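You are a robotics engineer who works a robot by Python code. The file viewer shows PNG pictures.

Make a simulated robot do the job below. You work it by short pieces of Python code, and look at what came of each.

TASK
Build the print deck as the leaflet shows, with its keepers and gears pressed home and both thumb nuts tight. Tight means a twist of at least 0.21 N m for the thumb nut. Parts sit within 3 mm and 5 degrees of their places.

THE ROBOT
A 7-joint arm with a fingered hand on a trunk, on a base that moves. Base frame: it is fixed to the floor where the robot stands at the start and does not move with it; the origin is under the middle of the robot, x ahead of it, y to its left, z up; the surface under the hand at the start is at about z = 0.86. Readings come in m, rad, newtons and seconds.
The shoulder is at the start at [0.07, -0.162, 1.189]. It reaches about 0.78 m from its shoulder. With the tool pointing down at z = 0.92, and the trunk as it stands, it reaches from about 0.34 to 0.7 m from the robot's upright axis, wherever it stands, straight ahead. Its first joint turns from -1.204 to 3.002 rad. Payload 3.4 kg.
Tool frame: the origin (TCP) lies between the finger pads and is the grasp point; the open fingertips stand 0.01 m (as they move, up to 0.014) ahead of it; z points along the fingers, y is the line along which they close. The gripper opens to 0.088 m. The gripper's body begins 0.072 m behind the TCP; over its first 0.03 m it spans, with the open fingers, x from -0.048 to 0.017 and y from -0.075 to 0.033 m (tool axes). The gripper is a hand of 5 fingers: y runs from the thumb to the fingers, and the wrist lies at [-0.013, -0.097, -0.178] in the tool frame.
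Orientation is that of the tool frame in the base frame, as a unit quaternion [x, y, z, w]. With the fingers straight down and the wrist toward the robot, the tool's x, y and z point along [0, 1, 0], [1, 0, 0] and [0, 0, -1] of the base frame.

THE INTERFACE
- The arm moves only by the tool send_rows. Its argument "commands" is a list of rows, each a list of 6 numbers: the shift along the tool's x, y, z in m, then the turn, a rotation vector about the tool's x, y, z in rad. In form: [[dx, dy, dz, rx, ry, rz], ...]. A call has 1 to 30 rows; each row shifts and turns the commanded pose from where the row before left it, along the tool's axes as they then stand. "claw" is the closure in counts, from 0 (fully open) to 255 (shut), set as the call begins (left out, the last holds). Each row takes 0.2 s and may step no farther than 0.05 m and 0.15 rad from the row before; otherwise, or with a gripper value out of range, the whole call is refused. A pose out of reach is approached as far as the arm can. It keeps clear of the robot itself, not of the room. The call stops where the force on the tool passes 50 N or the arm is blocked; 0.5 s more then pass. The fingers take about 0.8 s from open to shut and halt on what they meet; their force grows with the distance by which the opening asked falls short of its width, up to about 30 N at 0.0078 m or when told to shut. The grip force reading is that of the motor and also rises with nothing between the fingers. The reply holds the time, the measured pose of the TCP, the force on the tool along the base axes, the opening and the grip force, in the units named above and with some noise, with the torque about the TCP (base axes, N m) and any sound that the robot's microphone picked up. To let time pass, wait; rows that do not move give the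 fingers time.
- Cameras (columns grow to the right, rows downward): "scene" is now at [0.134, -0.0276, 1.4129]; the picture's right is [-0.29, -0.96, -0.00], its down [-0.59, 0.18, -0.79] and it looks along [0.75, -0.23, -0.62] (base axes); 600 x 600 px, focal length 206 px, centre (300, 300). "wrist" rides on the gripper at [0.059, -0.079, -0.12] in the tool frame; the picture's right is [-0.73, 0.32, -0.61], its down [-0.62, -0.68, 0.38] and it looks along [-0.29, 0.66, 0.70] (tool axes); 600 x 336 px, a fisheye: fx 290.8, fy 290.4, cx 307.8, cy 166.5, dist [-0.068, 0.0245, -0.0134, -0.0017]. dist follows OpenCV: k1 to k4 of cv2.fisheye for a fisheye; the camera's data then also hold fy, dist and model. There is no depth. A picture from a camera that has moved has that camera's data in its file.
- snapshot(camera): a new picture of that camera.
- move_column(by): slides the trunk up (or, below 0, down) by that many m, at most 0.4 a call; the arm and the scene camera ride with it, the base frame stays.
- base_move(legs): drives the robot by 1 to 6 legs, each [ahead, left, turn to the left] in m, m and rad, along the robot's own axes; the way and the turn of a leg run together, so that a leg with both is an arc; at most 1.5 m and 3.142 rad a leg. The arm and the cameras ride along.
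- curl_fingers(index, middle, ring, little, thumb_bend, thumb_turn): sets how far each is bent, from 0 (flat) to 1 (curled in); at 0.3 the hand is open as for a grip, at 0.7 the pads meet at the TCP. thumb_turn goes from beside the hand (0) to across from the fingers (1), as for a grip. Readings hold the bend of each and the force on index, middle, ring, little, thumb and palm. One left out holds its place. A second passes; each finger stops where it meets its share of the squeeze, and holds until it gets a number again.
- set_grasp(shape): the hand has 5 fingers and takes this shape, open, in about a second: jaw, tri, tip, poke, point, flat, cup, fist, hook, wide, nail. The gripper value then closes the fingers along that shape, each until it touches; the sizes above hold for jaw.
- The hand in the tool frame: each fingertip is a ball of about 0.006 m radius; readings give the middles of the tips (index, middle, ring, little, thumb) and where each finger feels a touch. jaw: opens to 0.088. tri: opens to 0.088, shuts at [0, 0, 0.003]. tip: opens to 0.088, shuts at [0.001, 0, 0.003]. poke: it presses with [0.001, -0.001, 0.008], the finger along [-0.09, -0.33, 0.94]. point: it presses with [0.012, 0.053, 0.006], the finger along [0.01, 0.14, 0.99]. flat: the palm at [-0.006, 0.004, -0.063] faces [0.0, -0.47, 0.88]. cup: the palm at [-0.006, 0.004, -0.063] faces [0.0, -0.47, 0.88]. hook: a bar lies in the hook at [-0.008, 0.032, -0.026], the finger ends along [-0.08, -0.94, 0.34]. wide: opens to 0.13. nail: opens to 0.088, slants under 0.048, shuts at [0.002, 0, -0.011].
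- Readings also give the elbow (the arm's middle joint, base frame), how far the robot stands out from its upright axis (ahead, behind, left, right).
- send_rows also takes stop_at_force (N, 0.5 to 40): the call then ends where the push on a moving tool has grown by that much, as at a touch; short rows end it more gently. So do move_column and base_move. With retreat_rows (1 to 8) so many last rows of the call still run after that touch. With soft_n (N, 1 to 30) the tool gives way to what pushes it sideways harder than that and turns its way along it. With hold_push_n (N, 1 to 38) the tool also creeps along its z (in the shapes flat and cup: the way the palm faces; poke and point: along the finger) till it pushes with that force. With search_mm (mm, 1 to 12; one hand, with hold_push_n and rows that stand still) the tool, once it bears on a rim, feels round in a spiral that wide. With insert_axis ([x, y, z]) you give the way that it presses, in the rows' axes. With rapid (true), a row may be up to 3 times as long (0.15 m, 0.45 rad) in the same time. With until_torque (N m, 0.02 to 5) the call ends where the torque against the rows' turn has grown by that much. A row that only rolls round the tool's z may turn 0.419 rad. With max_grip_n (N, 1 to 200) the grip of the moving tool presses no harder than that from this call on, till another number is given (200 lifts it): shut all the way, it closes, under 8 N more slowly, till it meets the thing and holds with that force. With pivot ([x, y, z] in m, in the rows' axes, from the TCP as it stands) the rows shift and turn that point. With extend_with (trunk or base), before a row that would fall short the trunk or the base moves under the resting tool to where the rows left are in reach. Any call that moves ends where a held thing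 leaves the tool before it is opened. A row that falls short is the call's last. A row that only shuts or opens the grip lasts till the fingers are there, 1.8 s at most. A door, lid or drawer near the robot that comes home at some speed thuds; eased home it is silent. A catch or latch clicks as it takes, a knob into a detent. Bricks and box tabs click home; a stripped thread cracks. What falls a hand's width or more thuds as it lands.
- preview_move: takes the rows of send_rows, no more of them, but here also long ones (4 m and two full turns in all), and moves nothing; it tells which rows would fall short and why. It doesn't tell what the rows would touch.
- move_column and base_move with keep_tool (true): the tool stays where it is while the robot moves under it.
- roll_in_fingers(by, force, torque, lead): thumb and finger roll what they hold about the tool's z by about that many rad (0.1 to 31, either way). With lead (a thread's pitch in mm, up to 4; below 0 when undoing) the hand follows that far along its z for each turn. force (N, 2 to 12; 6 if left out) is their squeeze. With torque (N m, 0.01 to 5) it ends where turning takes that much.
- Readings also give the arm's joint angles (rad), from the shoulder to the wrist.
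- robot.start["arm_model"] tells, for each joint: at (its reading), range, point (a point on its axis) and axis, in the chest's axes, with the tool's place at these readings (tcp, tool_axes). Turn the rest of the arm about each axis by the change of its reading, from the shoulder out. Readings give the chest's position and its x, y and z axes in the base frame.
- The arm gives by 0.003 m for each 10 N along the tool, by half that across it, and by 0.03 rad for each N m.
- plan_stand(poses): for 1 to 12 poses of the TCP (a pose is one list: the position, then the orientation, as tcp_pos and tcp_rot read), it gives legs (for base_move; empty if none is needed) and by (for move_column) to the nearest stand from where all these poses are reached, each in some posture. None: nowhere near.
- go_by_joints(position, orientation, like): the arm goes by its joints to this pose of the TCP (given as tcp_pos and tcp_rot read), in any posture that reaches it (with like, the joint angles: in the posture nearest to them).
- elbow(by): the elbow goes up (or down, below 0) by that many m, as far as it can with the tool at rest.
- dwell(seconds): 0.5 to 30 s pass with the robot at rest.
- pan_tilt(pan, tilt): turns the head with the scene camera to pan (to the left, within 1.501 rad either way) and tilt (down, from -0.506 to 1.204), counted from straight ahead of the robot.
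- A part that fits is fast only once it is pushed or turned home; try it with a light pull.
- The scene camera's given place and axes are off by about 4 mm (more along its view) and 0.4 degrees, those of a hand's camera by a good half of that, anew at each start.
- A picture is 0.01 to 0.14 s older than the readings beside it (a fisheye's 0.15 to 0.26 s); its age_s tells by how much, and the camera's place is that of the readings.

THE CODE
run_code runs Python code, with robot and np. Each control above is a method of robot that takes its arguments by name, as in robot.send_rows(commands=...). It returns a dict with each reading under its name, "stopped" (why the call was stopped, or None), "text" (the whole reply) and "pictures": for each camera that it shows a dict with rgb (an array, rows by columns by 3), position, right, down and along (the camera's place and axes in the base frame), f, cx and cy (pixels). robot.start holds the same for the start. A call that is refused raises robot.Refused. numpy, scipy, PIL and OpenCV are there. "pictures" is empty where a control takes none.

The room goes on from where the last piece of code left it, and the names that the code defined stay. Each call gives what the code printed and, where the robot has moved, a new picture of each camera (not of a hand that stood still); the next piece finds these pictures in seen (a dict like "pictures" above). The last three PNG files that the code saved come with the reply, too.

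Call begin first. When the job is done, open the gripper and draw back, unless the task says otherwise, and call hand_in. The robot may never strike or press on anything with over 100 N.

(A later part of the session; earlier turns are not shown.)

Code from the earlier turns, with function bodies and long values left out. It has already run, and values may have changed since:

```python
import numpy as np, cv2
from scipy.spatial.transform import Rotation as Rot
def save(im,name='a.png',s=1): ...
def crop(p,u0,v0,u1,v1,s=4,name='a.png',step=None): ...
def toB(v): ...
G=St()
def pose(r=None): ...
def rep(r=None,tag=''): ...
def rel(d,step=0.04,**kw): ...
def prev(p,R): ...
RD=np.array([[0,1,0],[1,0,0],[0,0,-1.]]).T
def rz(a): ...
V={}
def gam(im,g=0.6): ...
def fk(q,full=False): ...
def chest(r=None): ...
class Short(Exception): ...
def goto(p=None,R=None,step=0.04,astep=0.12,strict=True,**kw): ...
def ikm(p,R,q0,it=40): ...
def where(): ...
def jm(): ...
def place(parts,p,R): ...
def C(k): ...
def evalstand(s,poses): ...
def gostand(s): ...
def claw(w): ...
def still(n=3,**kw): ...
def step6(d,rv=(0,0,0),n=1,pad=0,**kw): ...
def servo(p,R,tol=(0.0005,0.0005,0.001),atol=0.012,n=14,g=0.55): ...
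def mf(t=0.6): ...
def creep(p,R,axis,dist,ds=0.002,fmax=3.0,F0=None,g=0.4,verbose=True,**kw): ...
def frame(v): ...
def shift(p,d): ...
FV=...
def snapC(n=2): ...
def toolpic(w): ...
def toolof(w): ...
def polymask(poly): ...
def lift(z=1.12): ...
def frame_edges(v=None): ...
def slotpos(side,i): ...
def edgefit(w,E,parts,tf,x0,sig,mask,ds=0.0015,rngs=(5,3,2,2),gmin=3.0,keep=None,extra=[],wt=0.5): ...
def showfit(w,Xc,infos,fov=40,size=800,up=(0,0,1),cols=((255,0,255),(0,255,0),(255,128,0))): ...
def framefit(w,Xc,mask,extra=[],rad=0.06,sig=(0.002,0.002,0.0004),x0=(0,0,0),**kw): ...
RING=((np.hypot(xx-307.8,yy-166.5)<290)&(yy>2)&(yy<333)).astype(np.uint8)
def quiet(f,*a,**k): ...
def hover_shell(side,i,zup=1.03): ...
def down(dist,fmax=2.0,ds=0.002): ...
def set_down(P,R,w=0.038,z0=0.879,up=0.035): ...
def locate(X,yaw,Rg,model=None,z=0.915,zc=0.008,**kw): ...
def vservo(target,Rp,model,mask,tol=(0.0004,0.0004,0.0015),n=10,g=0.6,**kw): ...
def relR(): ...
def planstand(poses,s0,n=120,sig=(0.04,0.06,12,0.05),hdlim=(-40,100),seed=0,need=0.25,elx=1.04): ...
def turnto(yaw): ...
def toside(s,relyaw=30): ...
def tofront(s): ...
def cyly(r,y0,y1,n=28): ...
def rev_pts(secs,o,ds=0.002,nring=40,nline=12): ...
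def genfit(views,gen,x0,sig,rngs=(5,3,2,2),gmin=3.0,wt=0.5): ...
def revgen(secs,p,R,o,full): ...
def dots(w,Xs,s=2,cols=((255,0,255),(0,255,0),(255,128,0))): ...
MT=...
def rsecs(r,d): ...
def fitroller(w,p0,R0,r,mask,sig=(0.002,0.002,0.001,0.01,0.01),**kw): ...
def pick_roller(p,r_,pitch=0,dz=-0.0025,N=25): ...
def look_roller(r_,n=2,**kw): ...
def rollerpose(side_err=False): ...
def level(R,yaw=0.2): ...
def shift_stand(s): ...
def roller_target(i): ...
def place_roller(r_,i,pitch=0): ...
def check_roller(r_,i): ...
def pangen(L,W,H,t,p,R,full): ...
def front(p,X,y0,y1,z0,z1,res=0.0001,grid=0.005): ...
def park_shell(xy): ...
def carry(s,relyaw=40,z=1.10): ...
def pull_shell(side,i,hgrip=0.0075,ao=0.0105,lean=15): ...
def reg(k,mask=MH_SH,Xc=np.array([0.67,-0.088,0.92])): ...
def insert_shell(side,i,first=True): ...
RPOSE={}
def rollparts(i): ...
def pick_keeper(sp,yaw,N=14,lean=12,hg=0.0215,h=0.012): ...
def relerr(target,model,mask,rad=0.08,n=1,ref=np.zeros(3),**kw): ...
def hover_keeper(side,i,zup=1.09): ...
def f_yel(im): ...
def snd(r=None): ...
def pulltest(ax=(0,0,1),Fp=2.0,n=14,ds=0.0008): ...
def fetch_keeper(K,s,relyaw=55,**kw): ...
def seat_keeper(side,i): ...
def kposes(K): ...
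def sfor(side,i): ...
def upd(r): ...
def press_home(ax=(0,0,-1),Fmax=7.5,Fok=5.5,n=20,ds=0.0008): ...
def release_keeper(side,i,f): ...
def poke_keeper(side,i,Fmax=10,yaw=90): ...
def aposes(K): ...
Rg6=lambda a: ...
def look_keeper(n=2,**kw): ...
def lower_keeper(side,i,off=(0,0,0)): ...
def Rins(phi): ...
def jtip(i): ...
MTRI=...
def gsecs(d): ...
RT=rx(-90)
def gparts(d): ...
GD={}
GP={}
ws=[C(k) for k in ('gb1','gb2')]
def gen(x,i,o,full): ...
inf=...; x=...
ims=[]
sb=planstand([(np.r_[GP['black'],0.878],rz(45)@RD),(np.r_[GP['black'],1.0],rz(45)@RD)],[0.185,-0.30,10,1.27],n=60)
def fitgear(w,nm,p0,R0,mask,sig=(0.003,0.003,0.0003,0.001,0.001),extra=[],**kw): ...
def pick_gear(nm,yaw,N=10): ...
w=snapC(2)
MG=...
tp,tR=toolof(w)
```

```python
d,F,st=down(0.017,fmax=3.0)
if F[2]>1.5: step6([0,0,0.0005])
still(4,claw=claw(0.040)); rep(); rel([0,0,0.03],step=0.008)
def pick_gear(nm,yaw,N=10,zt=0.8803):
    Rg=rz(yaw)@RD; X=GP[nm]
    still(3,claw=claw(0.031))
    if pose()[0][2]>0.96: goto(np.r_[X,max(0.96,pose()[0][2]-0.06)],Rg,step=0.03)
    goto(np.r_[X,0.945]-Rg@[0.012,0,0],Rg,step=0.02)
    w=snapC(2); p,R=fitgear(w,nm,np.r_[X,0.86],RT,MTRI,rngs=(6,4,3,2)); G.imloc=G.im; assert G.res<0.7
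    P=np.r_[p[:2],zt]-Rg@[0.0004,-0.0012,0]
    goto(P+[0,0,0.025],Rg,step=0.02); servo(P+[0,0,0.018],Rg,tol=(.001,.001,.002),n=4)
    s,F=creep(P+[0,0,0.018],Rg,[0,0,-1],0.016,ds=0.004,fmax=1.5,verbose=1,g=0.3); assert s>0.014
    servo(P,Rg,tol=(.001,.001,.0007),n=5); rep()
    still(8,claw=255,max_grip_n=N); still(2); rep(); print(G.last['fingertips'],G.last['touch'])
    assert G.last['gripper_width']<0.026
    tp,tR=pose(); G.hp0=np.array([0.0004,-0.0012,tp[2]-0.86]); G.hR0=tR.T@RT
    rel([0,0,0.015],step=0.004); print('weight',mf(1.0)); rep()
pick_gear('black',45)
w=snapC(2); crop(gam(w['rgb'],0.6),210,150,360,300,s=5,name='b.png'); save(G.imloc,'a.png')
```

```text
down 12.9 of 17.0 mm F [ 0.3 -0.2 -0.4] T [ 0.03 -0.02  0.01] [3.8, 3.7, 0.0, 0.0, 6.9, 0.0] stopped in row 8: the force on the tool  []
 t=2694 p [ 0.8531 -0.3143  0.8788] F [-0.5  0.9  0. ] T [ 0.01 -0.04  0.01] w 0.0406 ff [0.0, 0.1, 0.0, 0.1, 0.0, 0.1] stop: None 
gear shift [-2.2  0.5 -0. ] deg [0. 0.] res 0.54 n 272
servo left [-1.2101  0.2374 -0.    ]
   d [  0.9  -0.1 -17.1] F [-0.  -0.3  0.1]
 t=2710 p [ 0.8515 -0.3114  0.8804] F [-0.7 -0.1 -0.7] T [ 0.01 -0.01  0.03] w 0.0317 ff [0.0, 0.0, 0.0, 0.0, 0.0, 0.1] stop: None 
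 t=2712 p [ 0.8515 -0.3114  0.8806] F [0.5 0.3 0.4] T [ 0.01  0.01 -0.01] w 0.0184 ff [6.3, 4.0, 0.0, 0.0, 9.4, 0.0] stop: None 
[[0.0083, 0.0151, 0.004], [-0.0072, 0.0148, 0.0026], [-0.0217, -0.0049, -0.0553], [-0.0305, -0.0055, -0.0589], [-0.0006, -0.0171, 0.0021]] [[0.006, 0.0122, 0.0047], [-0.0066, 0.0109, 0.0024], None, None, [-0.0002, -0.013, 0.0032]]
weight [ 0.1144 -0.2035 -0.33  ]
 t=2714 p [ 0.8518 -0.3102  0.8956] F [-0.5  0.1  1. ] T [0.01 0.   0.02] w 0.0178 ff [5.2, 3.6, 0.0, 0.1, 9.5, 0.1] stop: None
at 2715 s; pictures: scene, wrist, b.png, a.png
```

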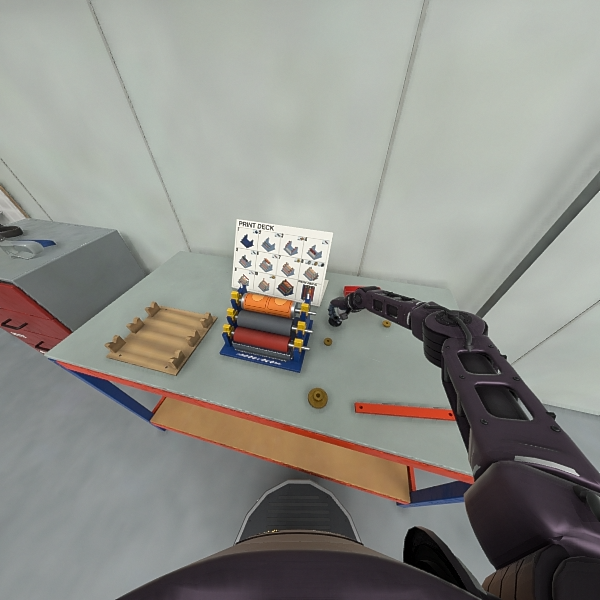

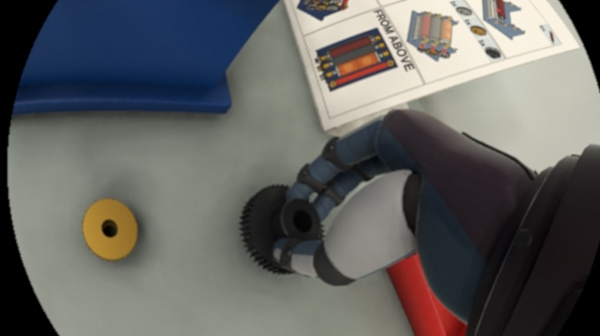

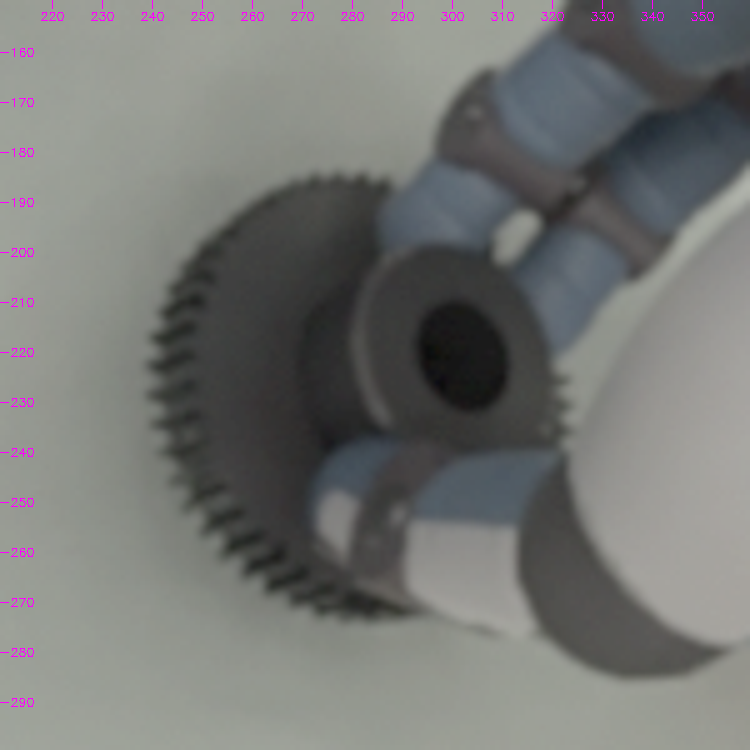

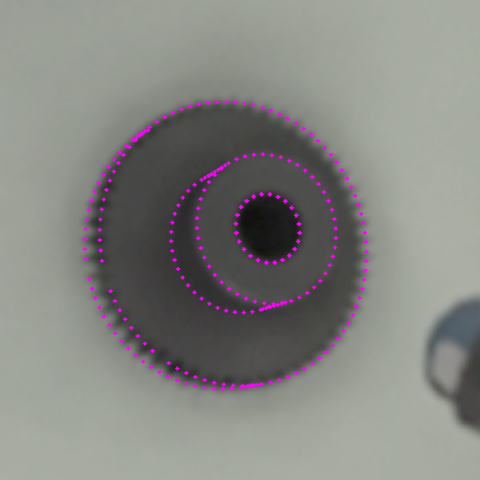

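```python
MG=polymask([(282,190),(298,160),(330,134),(382,105),(420,100),(600,130),(600,336),(440,336),(410,262),(345,290),(300,278),(278,270),(269,258),(272,241),(283,234),(322,236),(326,222),(318,220),(316,208),(306,197),(286,199)])&RING
def look_gear(nm,n=2,sig=(0.0012,0.001,0.0012,0.04,0.04)):
    w=snapC(n); t=toolpic(w); G.hp,G.hR=quiet(fitgear,t,nm,G.hp0,G.hR0,MG,sig=sig,rngs=(4,3,2,2))
    print('  gear in hand',np.round(G.hp*1000,1),'axis',np.round(G.hR[:,1],3),'res %.2f n %d'%(G.res,G.ginf['n'])); return w
look_gear('black'); im0=G.im
sg0=[0.08,-0.43,18,1.28]
carry(sg0,relyaw=40); look_gear('black')
PH=75
Ph=jtip(0)+[-0.02,-0.12,0.13]
print(prev(Ph,Rins(PH))); save(np.hstack([im0,G.im]),'a.png')
c,Cc=chest(); p0,R0=pose(); q=np.array(G.last['joint angles']); rv=Rot.from_matrix(R0.T@Rins(PH)).as_rotvec()
for t in np.linspace(0,1,7):
    R=R0@Rot.from_rotvec(rv*t).as_matrix(); q,m=ikm(Cc.T@(p0+(Ph-p0)*t-c),Cc.T@R,q); print(np.round(q,2),round(m,2),np.round(R[:,2],2))
```

```text
gear in hand [ 1.3  0.2 20. ] axis [ 0.004 -0.028  1.   ] res 0.31 n 162
q [ 1.81   1.042 -1.869  1.953  1.485 -0.815  0.272] margin 0.56 stand [ 0.078 -0.429 17.934  1.277]
  gear in hand [ 0.4  0.3 20. ] axis [ 0.018 -0.027  0.999] res 0.31 n 166
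every row is in reach
fingertips at the last pose, as now bent (base frame): [[0.509, -0.561, 1.043], [0.494, -0.555, 1.039], [0.459, -0.605, 1.053], [0.448, -0.605, 1.052], [0.493, -0.556, 1.071]]
[ 1.73  1.06 -1.77  1.95  1.47 -0.85  0.25] 0.56 [-0.  0. -1.]
[ 1.69  1.01 -1.77  1.8   1.66 -0.85  0.46] 0.57 [-0.26  0.16 -0.95]
[ 1.61  0.98 -1.73  1.67  1.82 -0.84  0.67] 0.57 [-0.44  0.38 -0.81]
[ 1.5   0.97 -1.65  1.57  1.94 -0.83  0.91] 0.58 [-0.51  0.61 -0.61]
[ 1.35  0.96 -1.52  1.53  1.99 -0.81  1.21] 0.6 [-0.44  0.81 -0.38]
[ 1.16  0.95 -1.33  1.53  1.96 -0.77  1.58] 0.64 [-0.26  0.95 -0.16]
[ 0.97  0.92 -1.13  1.57  1.83 -0.72  2.03] 0.69 [-0.  1. -0.]
at 2722 s; pictures: scene, wrist, a.png
```

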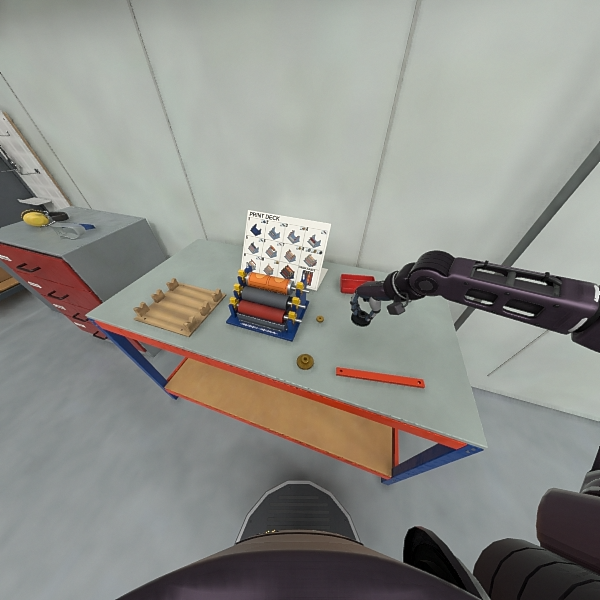

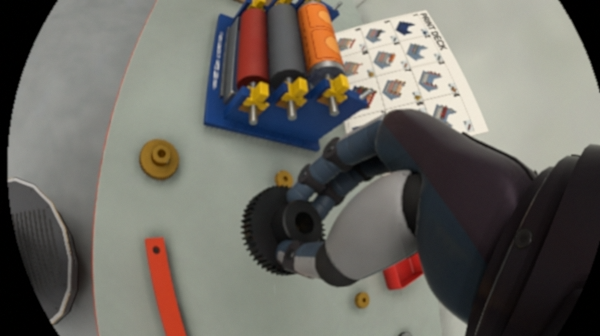

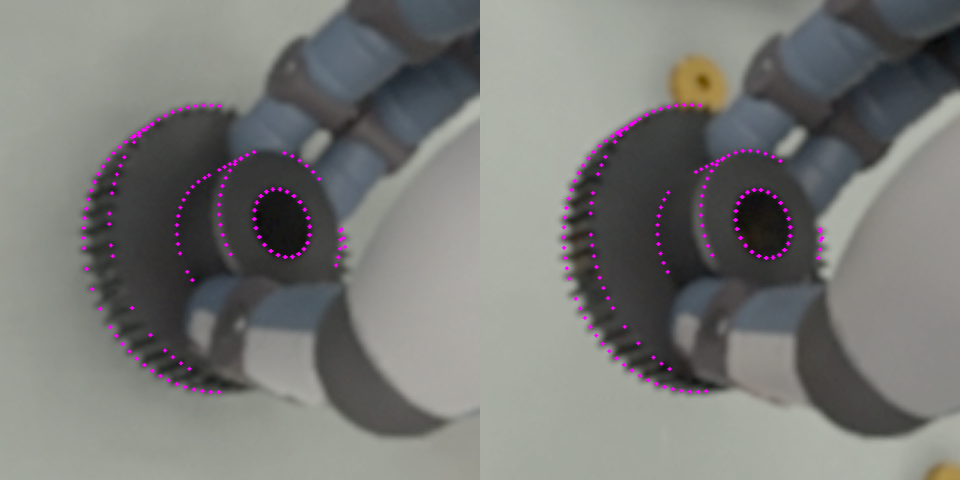

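```python
goto(Ph,Rins(PH),astep=0.1); jm(); look_gear('black')
R=Rins(PH); goto(jtip(0)+[0,-0.045,0.035]-R@G.hp,R,step=0.02); jm(); rep(); print('elbow',toB(G.last['elbow']))
w=look_gear('black'); im0=G.im; tp,tR=toolof(w)
ex=place(gparts(GD['black']),tp+tR@G.hp,tR@G.hR)
dx,inf=framefit(w,slotpos('R',0)+[0.02,0,0],MG,extra=ex+G.placed,rad=0.1,sig=(0.0015,0.0015,0.0008))
save(dots(w,[inf['X']]),'a.png'); V['gi0']=w
```

```text
q [ 1.464  0.939 -1.876  1.574  2.402 -0.426  1.717] margin 0.43 stand [ 0.079 -0.429 17.934  1.278]
  gear in hand [ 0.6 -0.1 19.9] axis [ 0.015 -0.044  0.999] res 0.24 n 163
q [ 1.166  0.679 -1.672  1.216  2.424 -0.438  1.531] margin 0.44 stand [ 0.079 -0.429 17.934  1.271]
 t=2730 p [ 0.6771 -0.3102  0.96  ] F [-0.3  0.1 -0.2] T [ 0.02 -0.02  0.  ] w 0.0186 ff [5.2, 4.9, 0.1, 0.0, 9.5, 0.0] stop: None 
elbow [ 0.4693 -0.6514  1.1679]
  gear in hand [ 0.9 -0.3 19.5] axis [ 0.013 -0.034  0.999] res 0.51 n 170
frame shift [-1.69 -0.81  0.38] sd [0.1  0.76 0.24] res 0.47 n 152
at 2731 s; pictures: scene, wrist, a.png
```

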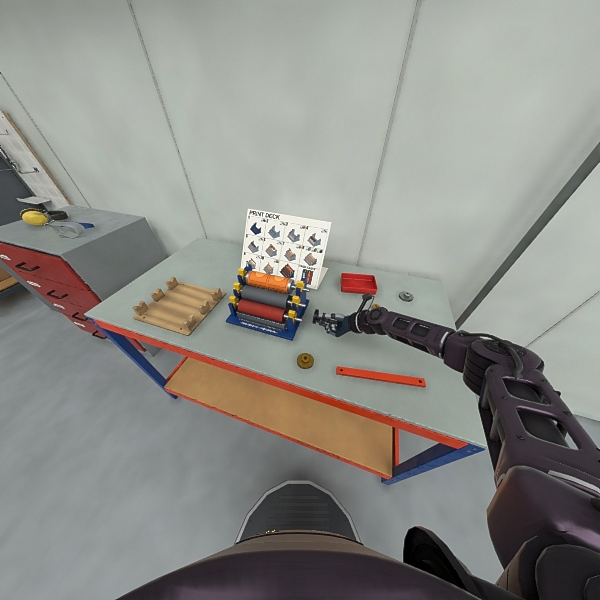

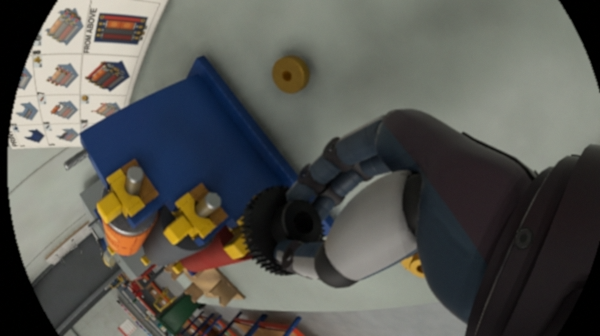

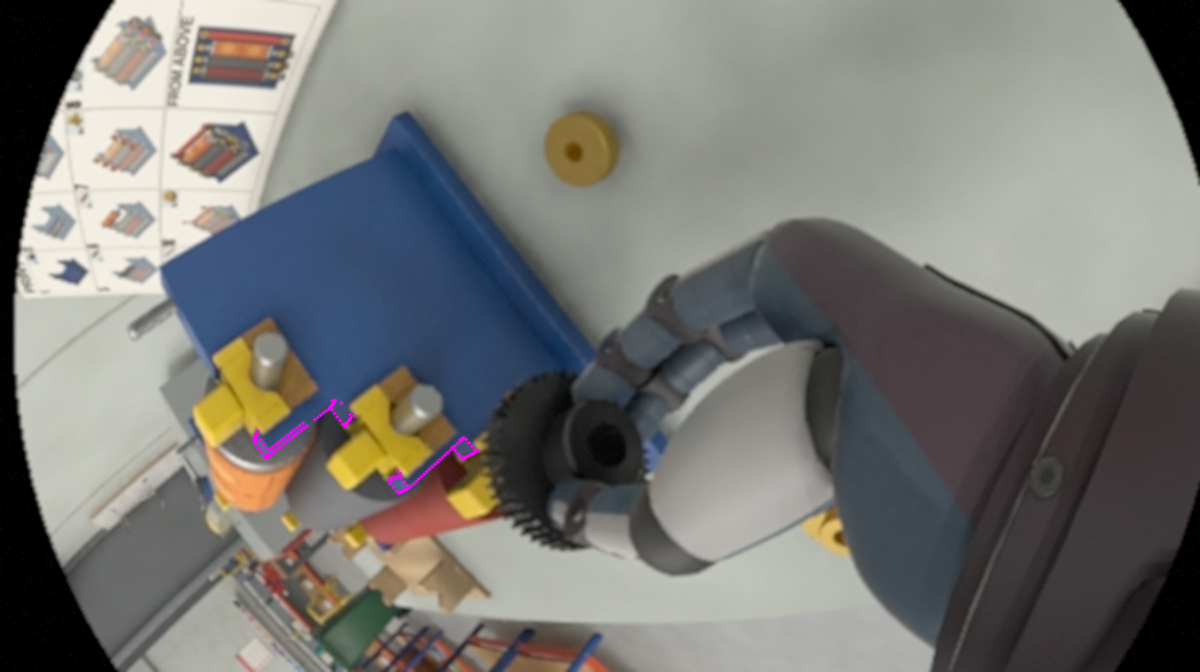

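```python
def right_edges():
    E=list(frame_edges())
    for i in range(3):
        S=slotpos('R',i); y=-0.0117
        E+=place([np.array([[-0.0167,y,-0.003],[-0.0167,y,-0.030],[0.0167,y,-0.030],[0.0167,y,-0.003]]),
                  np.array([[-0.0062,-0.0106,-0.002],[-0.0062,-0.0106,0.0148],[-0.0062,0.0106,0.0148],[0.0062,0.0106,0.0148],[0.0062,-0.0106,0.0148],[0.0062,-0.0106,-0.002]])],S,rz(0.2))
    return E
def sidefit(w,Xc,mask,extra,rad=0.13,sig=(0.002,0.0008,0.002)):
    near=[P for P in G.placed if P[:,1].min()<-0.17]
    x,inf=edgefit(w,right_edges(),frame(FV),lambda x:(x,np.eye(3)),np.zeros(3),sig,mask,keep=lambda X:np.linalg.norm(X-Xc,axis=1)<rad,extra=extra+[ (P-P.mean(0))*0.97+P.mean(0) for P in near])
    return x,inf
def gerr(nm,i,gap,n=1,look=False):
    w=look_gear(nm,2) if look else snapC(n)
    tp,tR=toolof(w); ex=place(gparts(GD[nm]),tp+tR@G.hp,tR@G.hR)
    dx,inf=sidefit(w,jtip(i)+[0,0.025,0],MG,ex); G.w,G.inf,G.dx=w,inf,dx
    e=jtip(i)+dx+[0,-gap,0]-(tp+tR@G.hp); a=np.cross(tR@G.hR[:,1],rz(0.2)@[0,1.,0])
    print('  err',np.round(e*1000,1),'deg',np.round(np.degrees(a),1),'shift',np.round(dx*1000,1),'res %.2f n %d'%(inf['res'],inf['n']))
    return e,a
def gservo(nm,i,gap,n=8,tol=0.0004):
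    for k in range(n):
        e,a=gerr(nm,i,gap)
        if abs(e[0])<tol and abs(e[2])<tol and abs(e[1])<0.0015 and np.linalg.norm(a)<0.012: return True
        assert np.linalg.norm(e)<0.02
        a=a*0.7 if np.linalg.norm(a)>0.008 else a*0
        r=step6(e*(0.6 if np.linalg.norm(e)<0.004 else 0.9)-np.cross(a,pose()[1]@G.hp),a,n=2)
        if r['stopped']: rep(); raise Short(r['stopped'])
R=level(Rins(PH)); goto(jtip(0)+[0,-0.03,0.0]-R@G.hp,R,step=0.012,stop_at_force=5); rep(); jm()
goto(jtip(0)+[0,-0.012,0.0]-R@G.hp,R,step=0.01,stop_at_force=5); rep()
look_gear('black'); im0=G.im
gservo('black',0,0.006); save(dots(G.w,[G.inf['X']]),'a.png'); save(im0,'b.png')
```

```text
t=2733 p [ 0.6729 -0.2918  0.9249] F [0.6 0.1 0.3] T [-0.01  0.01 -0.02] w 0.0186 ff [5.7, 4.3, 0.1, 0.0, 9.3, 0.0] stop: None 
q [ 1.122  0.588 -1.682  1.112  2.396 -0.426  1.524] margin 0.43 stand [ 0.079 -0.429 17.934  1.271]
 t=2734 p [ 0.6759 -0.2755  0.9246] F [ 0.3 -0.3  0.3] T [-0.02 -0.02 -0.01] w 0.0186 ff [5.5, 4.6, 0.0, 0.0, 9.2, 0.0] stop: None 
  gear in hand [ 1.4 -0.4 19.7] axis [ 0.024 -0.031  0.999] res 0.52 n 169
  err [-3.1  4.8 -0.7] deg [-0.2 -0.   0.4] shift [-1.9 -0.1 -0.2] res 0.41 n 304
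  err [ 2.2  2.7 -0.6] deg [-0.3 -0.   0.3] shift [ 0.9  0.9 -0.8] res 0.48 n 169
  err [-1.4 -1.3  0.1] deg [-0.1 -0.   0.4] shift [-1.4  0.6 -1. ] res 0.43 n 275
  err [ 2.1  1.5 -1.1] deg [-0.3 -0.   0.3] shift [ 1.1  1.  -0.3] res 0.42 n 183
  err [-2.6 -0.6  0.7] deg [0.3 0.  0.4] shift [-1.6 -0.7  0.2] res 0.41 n 350
  err [-0.5 -0.1 -0.1] deg [ 0.2  0.  -0.2] shift [-1.6 -0.6  1. ] res 0.57 n 256
  err [ 2.5  1.4 -1.1] deg [ 0.2  0.  -0.2] shift [1.3 1.  0. ] res 0.54 n 191
  err [1.7 0.7 0.1] deg [ 0.2  0.  -0.2] shift [ 0.6  0.4 -0.8] res 0.48 n 154
at 2744 s; pictures: scene, wrist, a.png, b.png
```

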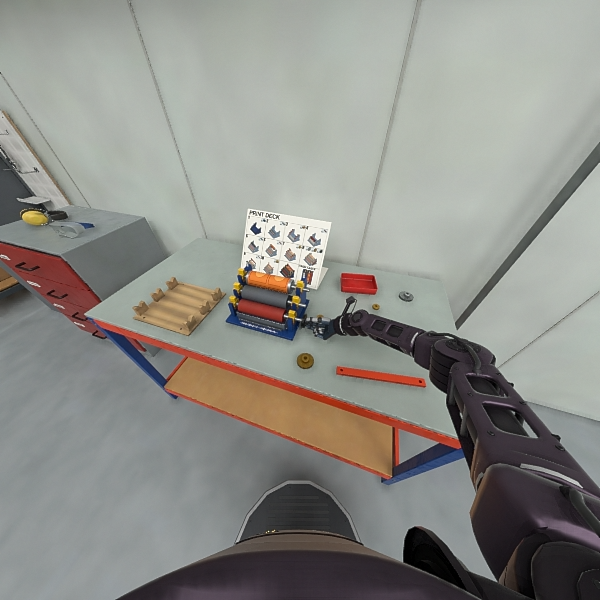

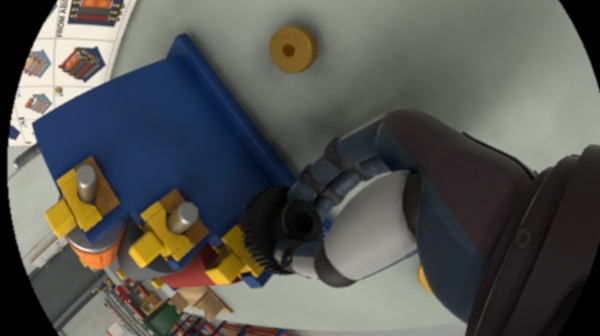

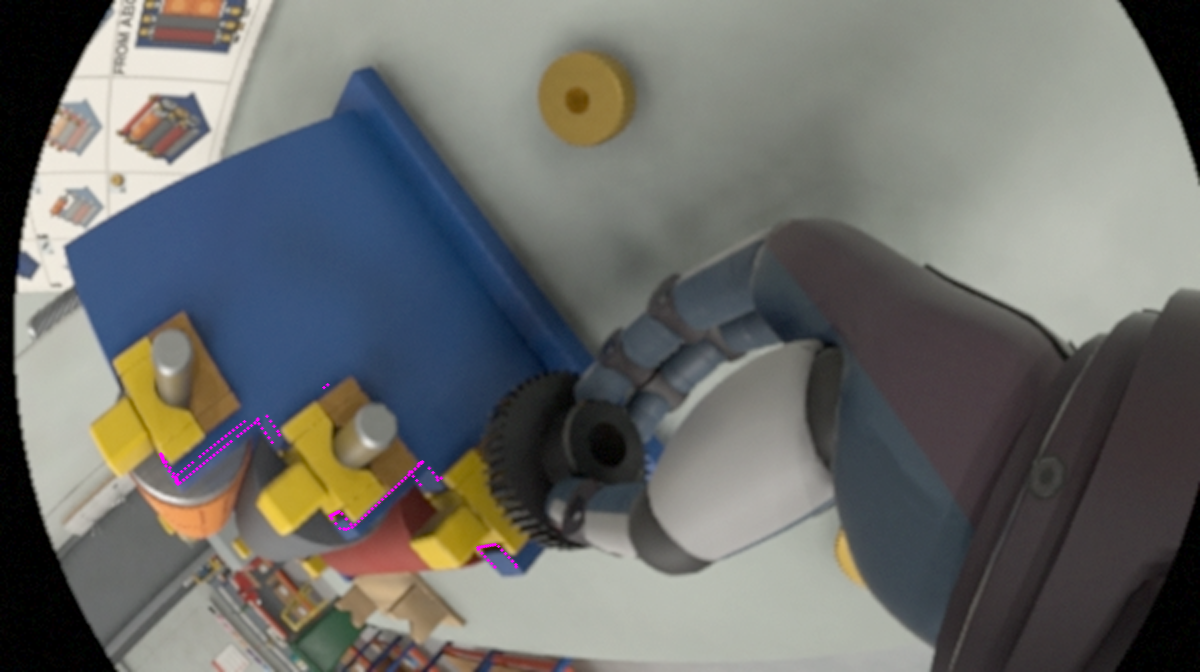

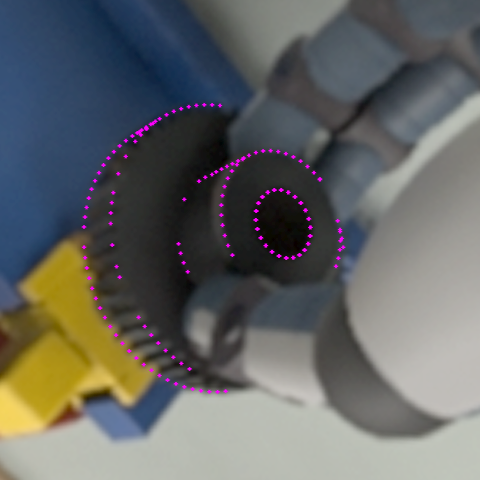

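```python
G.gears={}
def sidefit(w,Xc,mask,extra,rad=0.14,sig=(0.002,0.0008,0.002)):
    near=[P for P in G.placed if P[:,1].min()<-0.17]
    E=right_edges()[len(frame_edges()):]
    t=np.linspace(0,2*np.pi,17)
    for i in range(3):
        if i not in G.gears: E.append(jtip(i)+[0,RPOSE[i][0][1]-roller_target(i)[1],0]+0.0058*np.c_[np.cos(t),0*t,np.sin(t)])
    ex=extra+sum(G.gears.values(),[]); keep=lambda X:np.linalg.norm(X-Xc,axis=1)<rad
    x,inf=edgefit(w,E,frame(FV)+near,lambda x:(x,np.eye(3)),np.zeros(3),sig,mask,keep=keep,extra=ex,rngs=(7,5,3,2),ds=0.001)
    return x,inf
gservo('black',0,0.006); save(dots(G.w,[G.inf['X']]),'a.png')
```

```text
err [-1.4 -4.   1.8] deg [ 0.1  0.  -0.2] shift [-2.3 -2.   1.6] res 0.67 n 414
  err [-1.2 -0.3  0.3] deg [ 0.2  0.  -0.2] shift [-0.2 -1.4  2. ] res 0.65 n 419
  err [-0.2  0.1  0.1] deg [ 0.1  0.  -0.1] shift [-0.8 -2.2  1.2] res 0.67 n 421
at 2747 s; pictures: scene, wrist, a.png
```

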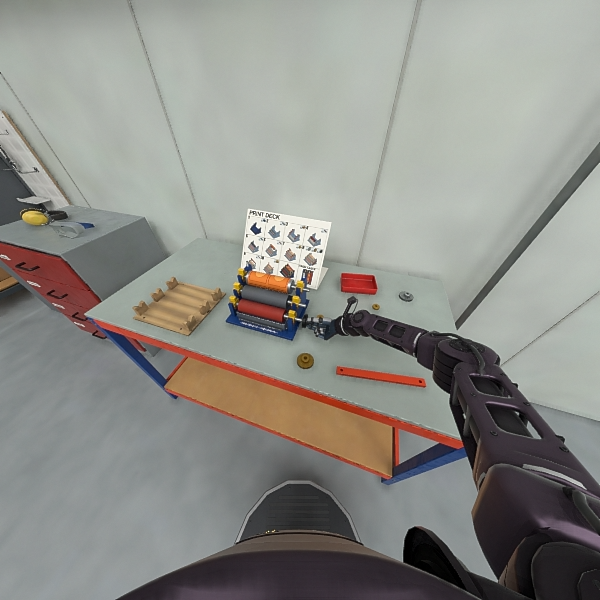

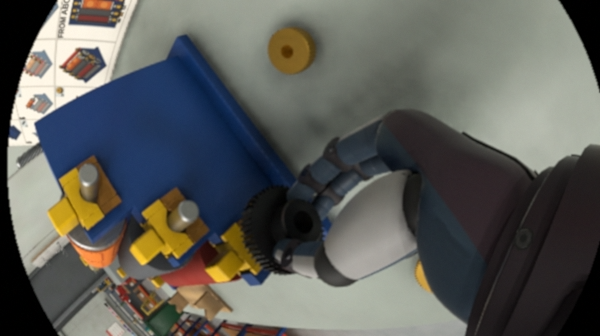

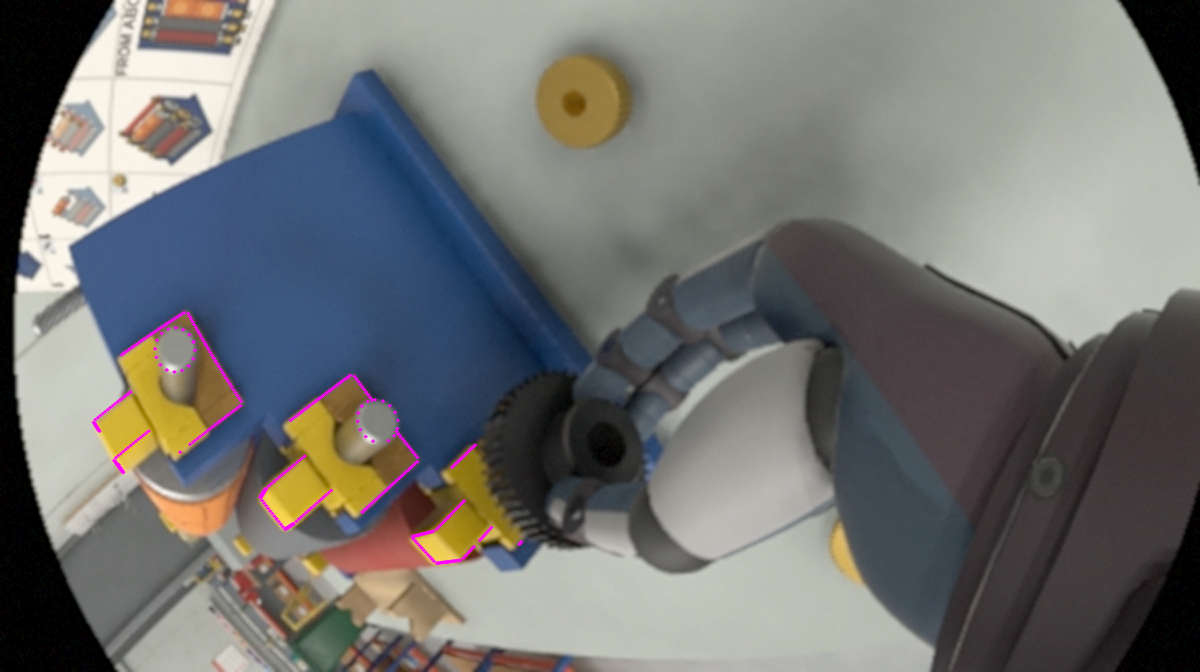

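```python
AX=rz(0.2)@np.array([0,1.,0])
def adv(dist,fmax=3.0,ds=0.002,ax=None):
    ax=AX if ax is None else np.array(ax,float)
    p0,R0=pose(); n=max(1,int(round(abs(dist)/ds)))
    r=upd(robot.send_rows(commands=[list(map(float,R0.T@ax*dist/n))+[0,0,0]]*n,stop_at_force=fmax))
    F=mf(0.5); d=(pose()[0]-p0)@ax; print('  adv %.1f of %.1f mm'%(d*1000,dist*1000),'F',np.round(F,1),'T',np.round(toB(G.last['torque']),2),G.last['finger forces'],(r['stopped'] or '')[:40])
    return d,F,r['stopped']
step6([0,0,-0.0004])
d,F,st=adv(0.016)
e,a=gerr('black',0,0.0,look=True); save(G.im,'a.png')
```

```text
adv 15.9 of 16.0 mm F [ 0.1 -0.2 -0.7] T [-0.02  0.02 -0.02] [5.4, 5.3, 0.0, 0.0, 9.1, 0.0] 
  gear in hand [ 1.  -0.7 18.7] axis [ 0.003 -0.035  0.999] res 0.43 n 159
  err [ 0.2 -8.9 -0.4] deg [ 0.2  0.  -1.3] shift [ 0.1 -1.5  1.3] res 0.68 n 387
at 2750 s; pictures: scene, wrist, a.png
```

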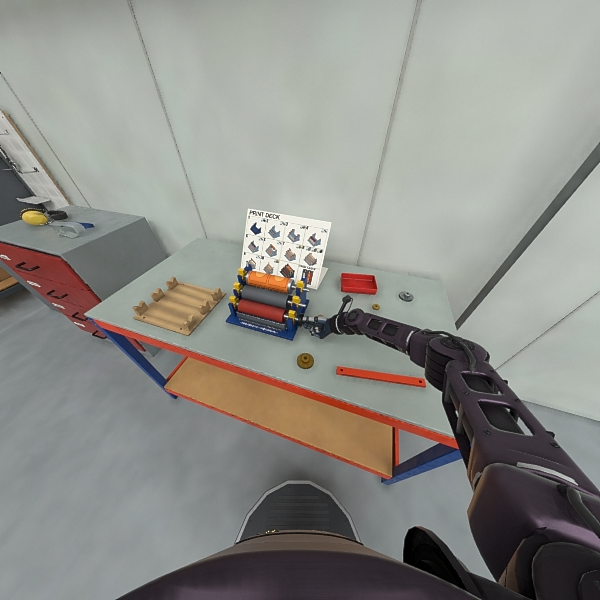

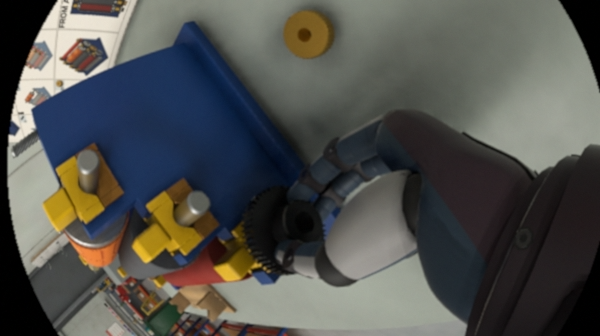

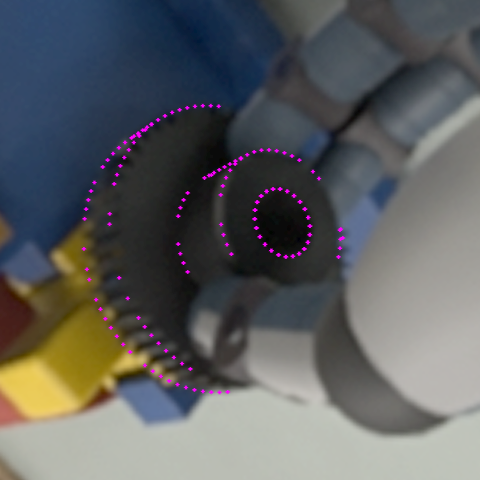

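```python
d,F,st=adv(0.011,fmax=3.5)
e,a=gerr('black',0,0.0)
f=press_home(ax=AX,Fmax=12,Fok=6,n=22)
e,a=gerr('black',0,0.0,look=True); save(G.im,'a.png'); rep(); print(G.last['fingertips'])
```

```text
adv 10.6 of 11.0 mm F [ 0.4 -1.8 -0.9] T [0.04 0.01 0.01] [6.1, 4.9, 0.1, 0.0, 10.4, 0.1] 
  err [  0.7 -19.1  -0.1] deg [ 0.2  0.  -1.3] shift [-2.2 -0.8  0.6] res 0.60 n 354
  >> 2758.3 heard: snap
press [(0.2, 1.9), (-0.1, 2.6), (1.5, 2.4), (1.8, 2.3), (2.0, 2.2), (2.5, 3.3), (2.6, 4.6), (2.7, 5.9), (2.8, 7.3)]
  gear in hand [ 0.5 -0.4 19.9] axis [-0.009 -0.033  0.999] res 0.75 n 151
  err [  1.4 -23.5   0.2] deg [ 0.1  0.  -1.9] shift [-0.3 -1.8  1.1] res 0.65 n 363
 t=2762 p [ 0.6732 -0.2427  0.9256] F [-1.1 -7.5 -0.8] T [ 0.2  -0.03 -0.01] w 0.0178 ff [6.2, 5.3, 0.0, 0.0, 17.4, 0.1] stop: None 
[[0.0088, 0.0146, 0.0043], [-0.0075, 0.0156, 0.0027], [-0.0209, -0.0036, -0.0548], [-0.0305, -0.0055, -0.0589], [-0.0003, -0.0176, 0.0019]]
at 2762 s; pictures: scene, wrist, a.png
```

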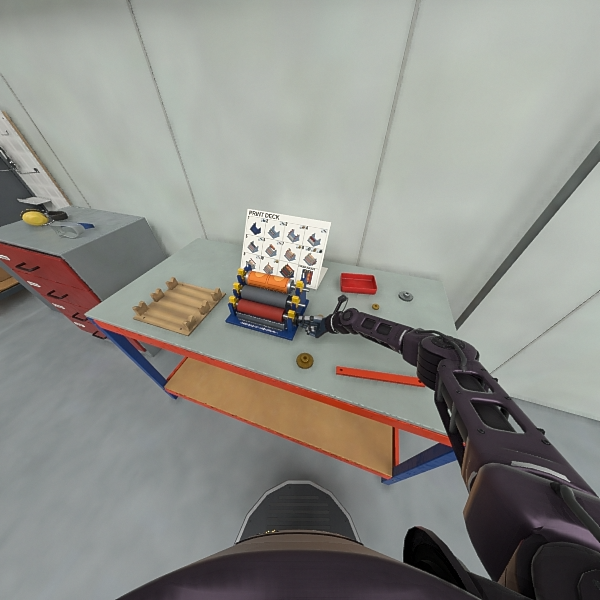

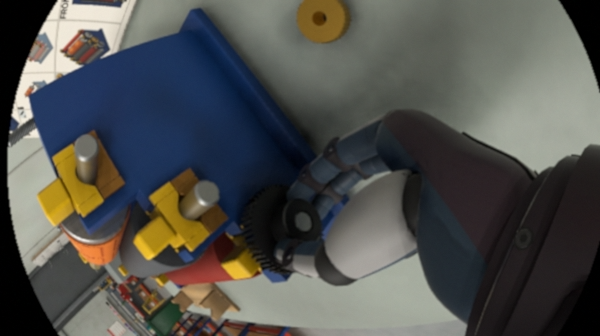

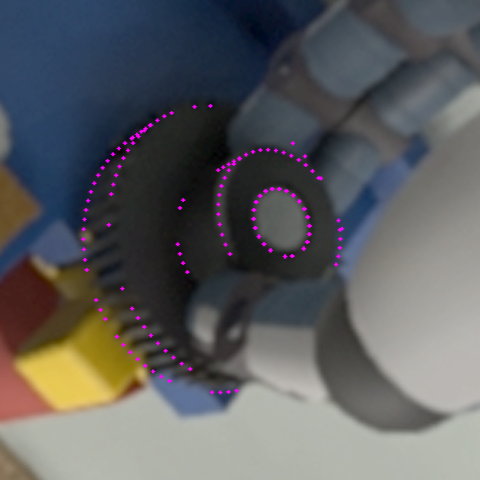

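```python
def release_gear(nm,i,f):
    step6(-AX*max(0,f-2.5)*0.0004,pad=2); print(np.round(mf(0.5),1)); still(5,claw=claw(0.032)); rep()
    adv(-0.03,fmax=4,ds=0.005); adv(-0.02,fmax=4,ds=0.01)
    G.gears[i]=place(gparts(GD[nm]),jtip(i)+[0,0.023,0],rz(0.2))
    goto(pose()[0]+[-0.03,0,0.02]); w=snapC(3)
    dx,inf=sidefit(w,jtip(i)+[0,0.025,0],MTRI,[]); w=shift(w,-dx); G.w=w
    p,R=fitgear(w,nm,jtip(i)+[0,0.023,0],rz(0.2),MTRI,sig=(0.001,0.003,0.0004,0.03,0.03),extra=[P for j,v in G.gears.items() if j!=i for P in v]); print(p-jtip(i),dx)
    save(np.hstack([G.im,showfit(w,jtip(1)+[0,0.02,0],[],45,480)]),'a.png')
release_gear('black',0,f)
```

```text
>> 2762.7 heard: pop
[-0.9 -5.  -1.3]
 t=2765 p [ 0.6729 -0.2428  0.9259] F [ 1.3  0.3 -1.6] T [-0.01 -0.03  0.02] w 0.0326 ff [0.1, 0.0, 0.0, 0.1, 0.0, 0.1] stop: None 
  adv -27.9 of -30.0 mm F [0.2 0.  0.3] T [0.02 0.03 0.04] [0.0, 0.0, 0.1, 0.1, 0.0, 0.0] 
  adv -19.1 of -20.0 mm F [ 0.1 -0.  -0.2] T [-0.03 -0.    0.01] [0.0, 0.0, 0.0, 0.1, 0.0, 0.0] 
gear shift [-0.4  0.9  0.1] deg [ 1.3 -0. ] res 0.52 n 256
[-0.0004  0.0239  0.0001] [-0.0009 -0.0001  0.0002]
at 2770 s; pictures: scene, wrist, a.png
```

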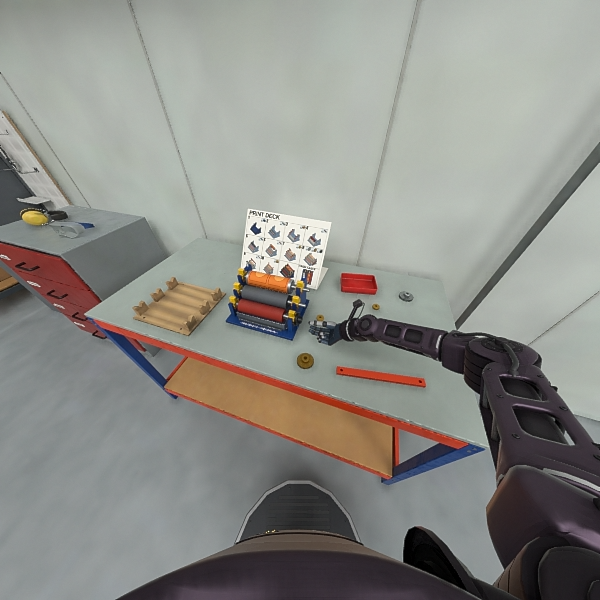

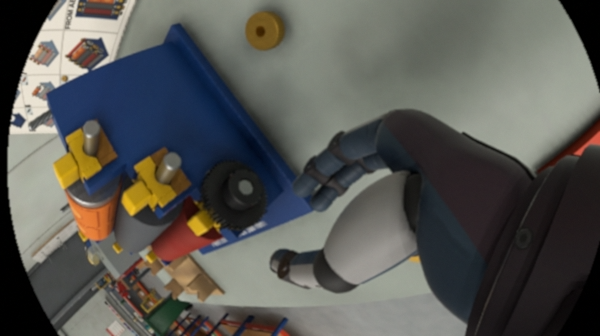

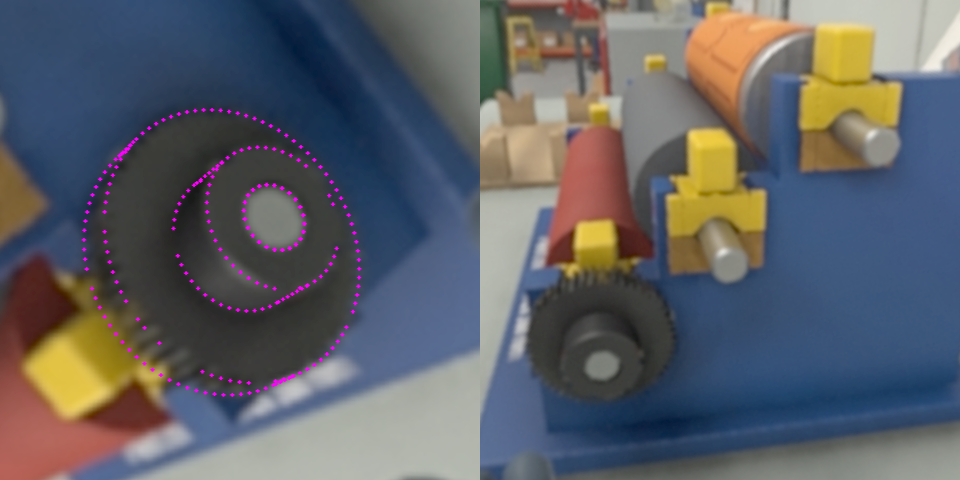

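```python
def press_gear(i,Fmax=7,Fok=0,phi=None):
    R=Rins(PH if phi is None else phi); still(3,claw=claw(0.004)); ft=np.array(G.last['fingertips']); print(ft[[0,1,4]])
    P=jtip(i)+AX*(0.001-0.010)
    goto(P-AX*0.02,R,step=0.015); servo(P-AX*0.008,R,tol=(.001,.002,.001),n=4)
    w=snapC(1); dx,inf=sidefit(w,jtip(i)+[0,0.025,0],MG,[]); tp,tR=toolof(w); e=P+dx*[1,0,0.5]-tp; step6(e*[0.7,0,0.7],n=2); print(np.round(e*1000,1))
    adv(0.005,fmax=3)
    f=press_home(ax=AX,Fmax=Fmax,Fok=Fok,n=20,ds=0.0008); rep(); print(G.last['touch'],(pose()[0]-P)*1000)
    G.w=snapC(1); adv(-0.02,fmax=6,ds=0.004)
press_gear(0); save(gam(G.w['rgb'],0.6),'a.png',2)
```

```text
[[ 0.0072  0.0078  0.0038]
 [-0.0069  0.008   0.0027]
 [-0.0004 -0.0091  0.0032]]
[-2.2  8.  -0.1]
  adv 5.8 of 5.0 mm F [-0.  -0.5 -0.3] T [ 0.01  0.03 -0.04] [0.1, 0.0, 0.1, 0.0, 0.2, 0.1] 
press [(0.1, 0.8), (0.2, 2.1), (0.9, 2.1), (1.1, 3.4), (1.3, 6.2), (1.2, 7.2)]
 t=2783 p [ 0.6754 -0.2542  0.9253] F [-0.4 -7.6 -1. ] T [ 0.03 -0.01  0.06] w 0.0043 ff [0.4, 0.1, 0.0, 0.1, 7.2, 0.0] stop: None 
[[0.0042, 0.0101, 0.01], None, None, None, [0.0029, -0.0108, 0.01]] [-0.2921 -1.8091 -0.016 ]
  adv -16.3 of -20.0 mm F [-0.4  0.2  0.4] T [ 0.   -0.03  0.  ] [0.0, 0.0, 0.0, 0.0, 0.0, 0.0]
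at 2785 s; pictures: scene, wrist, a.png
```

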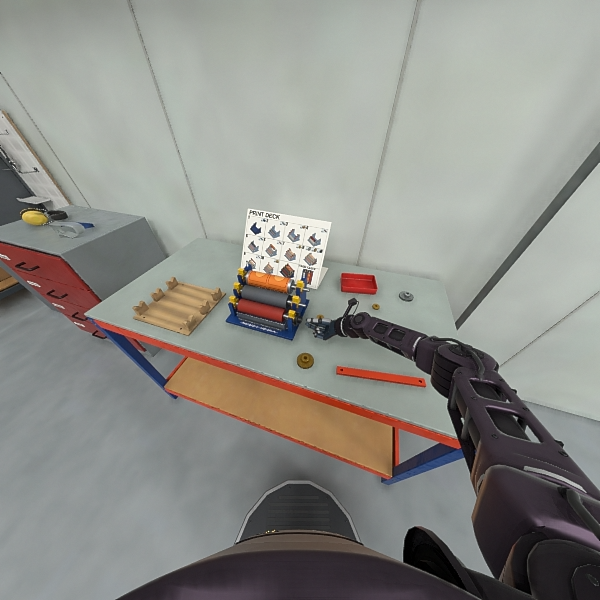

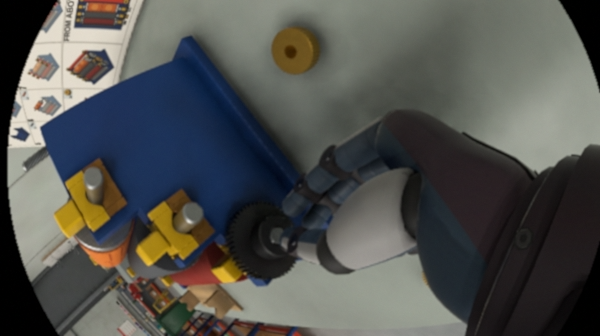

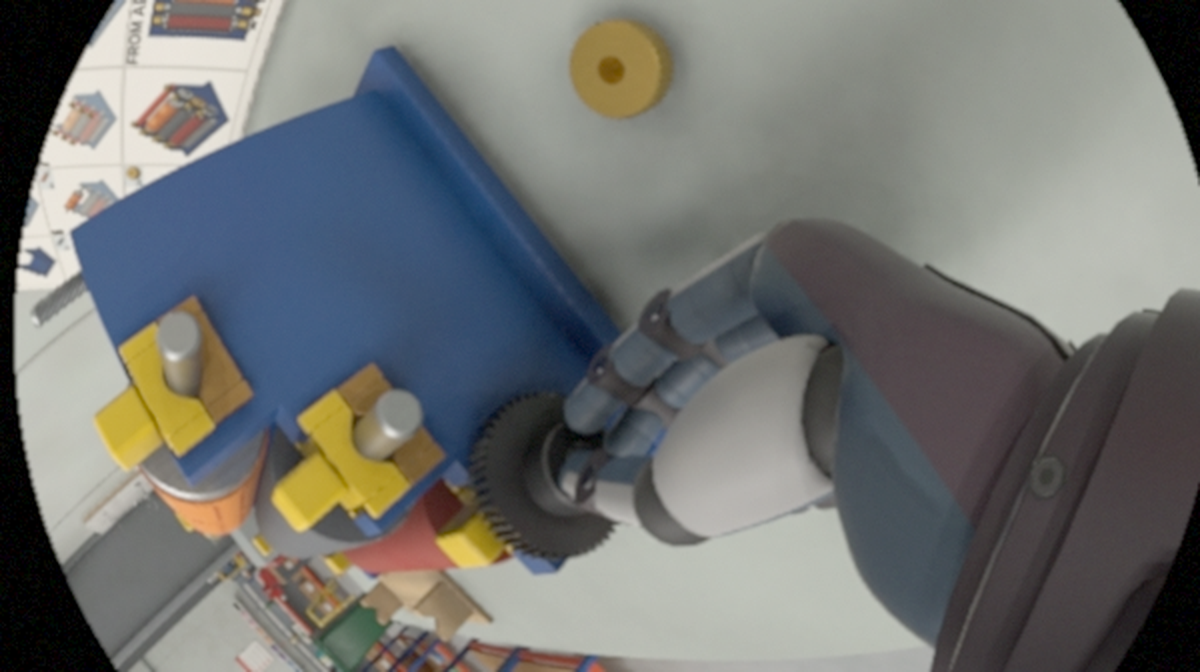

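```python
def upright():
    p,R=pose(); goto([p[0],min(p[1],-0.30),p[2]],step=0.02); goto(Ph,Rins(PH),step=0.03)
    x,y,h,_=where(); goto(np.array([x,y,0])+rz(h)@np.array([0.52,-0.14,0])+[0,0,1.10],rz(h+45)@RD,astep=0.1); jm()
upright(); upd(robot.set_grasp(shape='poke'))
gostand(sfor('R',0)); poke_keeper('R',0,Fmax=8); save(gam(G.w['rgb'],0.7),'a.png',2)
lift(1.11); gostand(sfor('L',0)); poke_keeper('L',0,Fmax=8); save(gam(G.w['rgb'],0.7),'b.png',2); lift(1.11)
```

```text
q [ 1.587  0.949 -1.613  1.829  1.492 -0.897  0.119] margin 0.52 stand [ 0.079 -0.429 17.934  1.285]
Traceback (most recent call last):
  File "code184", line 5, in <module>
    gostand(sfor('R',0)); poke_keeper('R',0,Fmax=8); save(gam(G.w['rgb'],0.7),'a.png',2)
            ~~~~^^^^^^^
  File "code150", line 1, in sfor
    def sfor(side,i): return planstand([(slotpos(side,i)+[0,0,0.008],rz(90)@rx(-12)@RD),(slotpos(side,i)+[0.01,0,0.11],rz(90)@rx(-12)@RD)],sL2+[slotpos(side,i)[0]-0.763,slotpos(side,i)[1]-0.032,0,slotpos(side,i)[2]-1.01],n=30)
                             ~~~~~~~~~^^^^^^^^^^^^^^^^^^^^^^^^^^^^^^^^^^^^^^^^^^^^^^^^^^^^^^^^^^^^^^^^^^^^^^^^^^^^^^^^^^^^^^^^^^^^^^^^^^^^^^^^^^^^^^^^^^^^^^^^^^^^^^^^^^^^^^^^^^^^^^^^^^^^^^^^^^^^^^^^^^^^^^^^^^^^^^^^^^^^^^^^^^^^
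  File "code78", line 7, in planstand
    bs=sc(best)
  File "code78", line 6, in sc
    m,ex,qs=evalstand(s,poses); return min(m,0.75)-8*max(0,ex-elx)-0.02*np.linalg.norm((s-s0)/np.array([.1,.1,30,.1]))
            ~~~~~~~~~^^^^^^^^^
ValueError: matmul: Input operand 1 does not have enough dimensions (has 0, gufunc core with signature (n?,k),(k,m?)->(n?,m?) requires 1)
at 2795 s; pictures: scene, wrist
```

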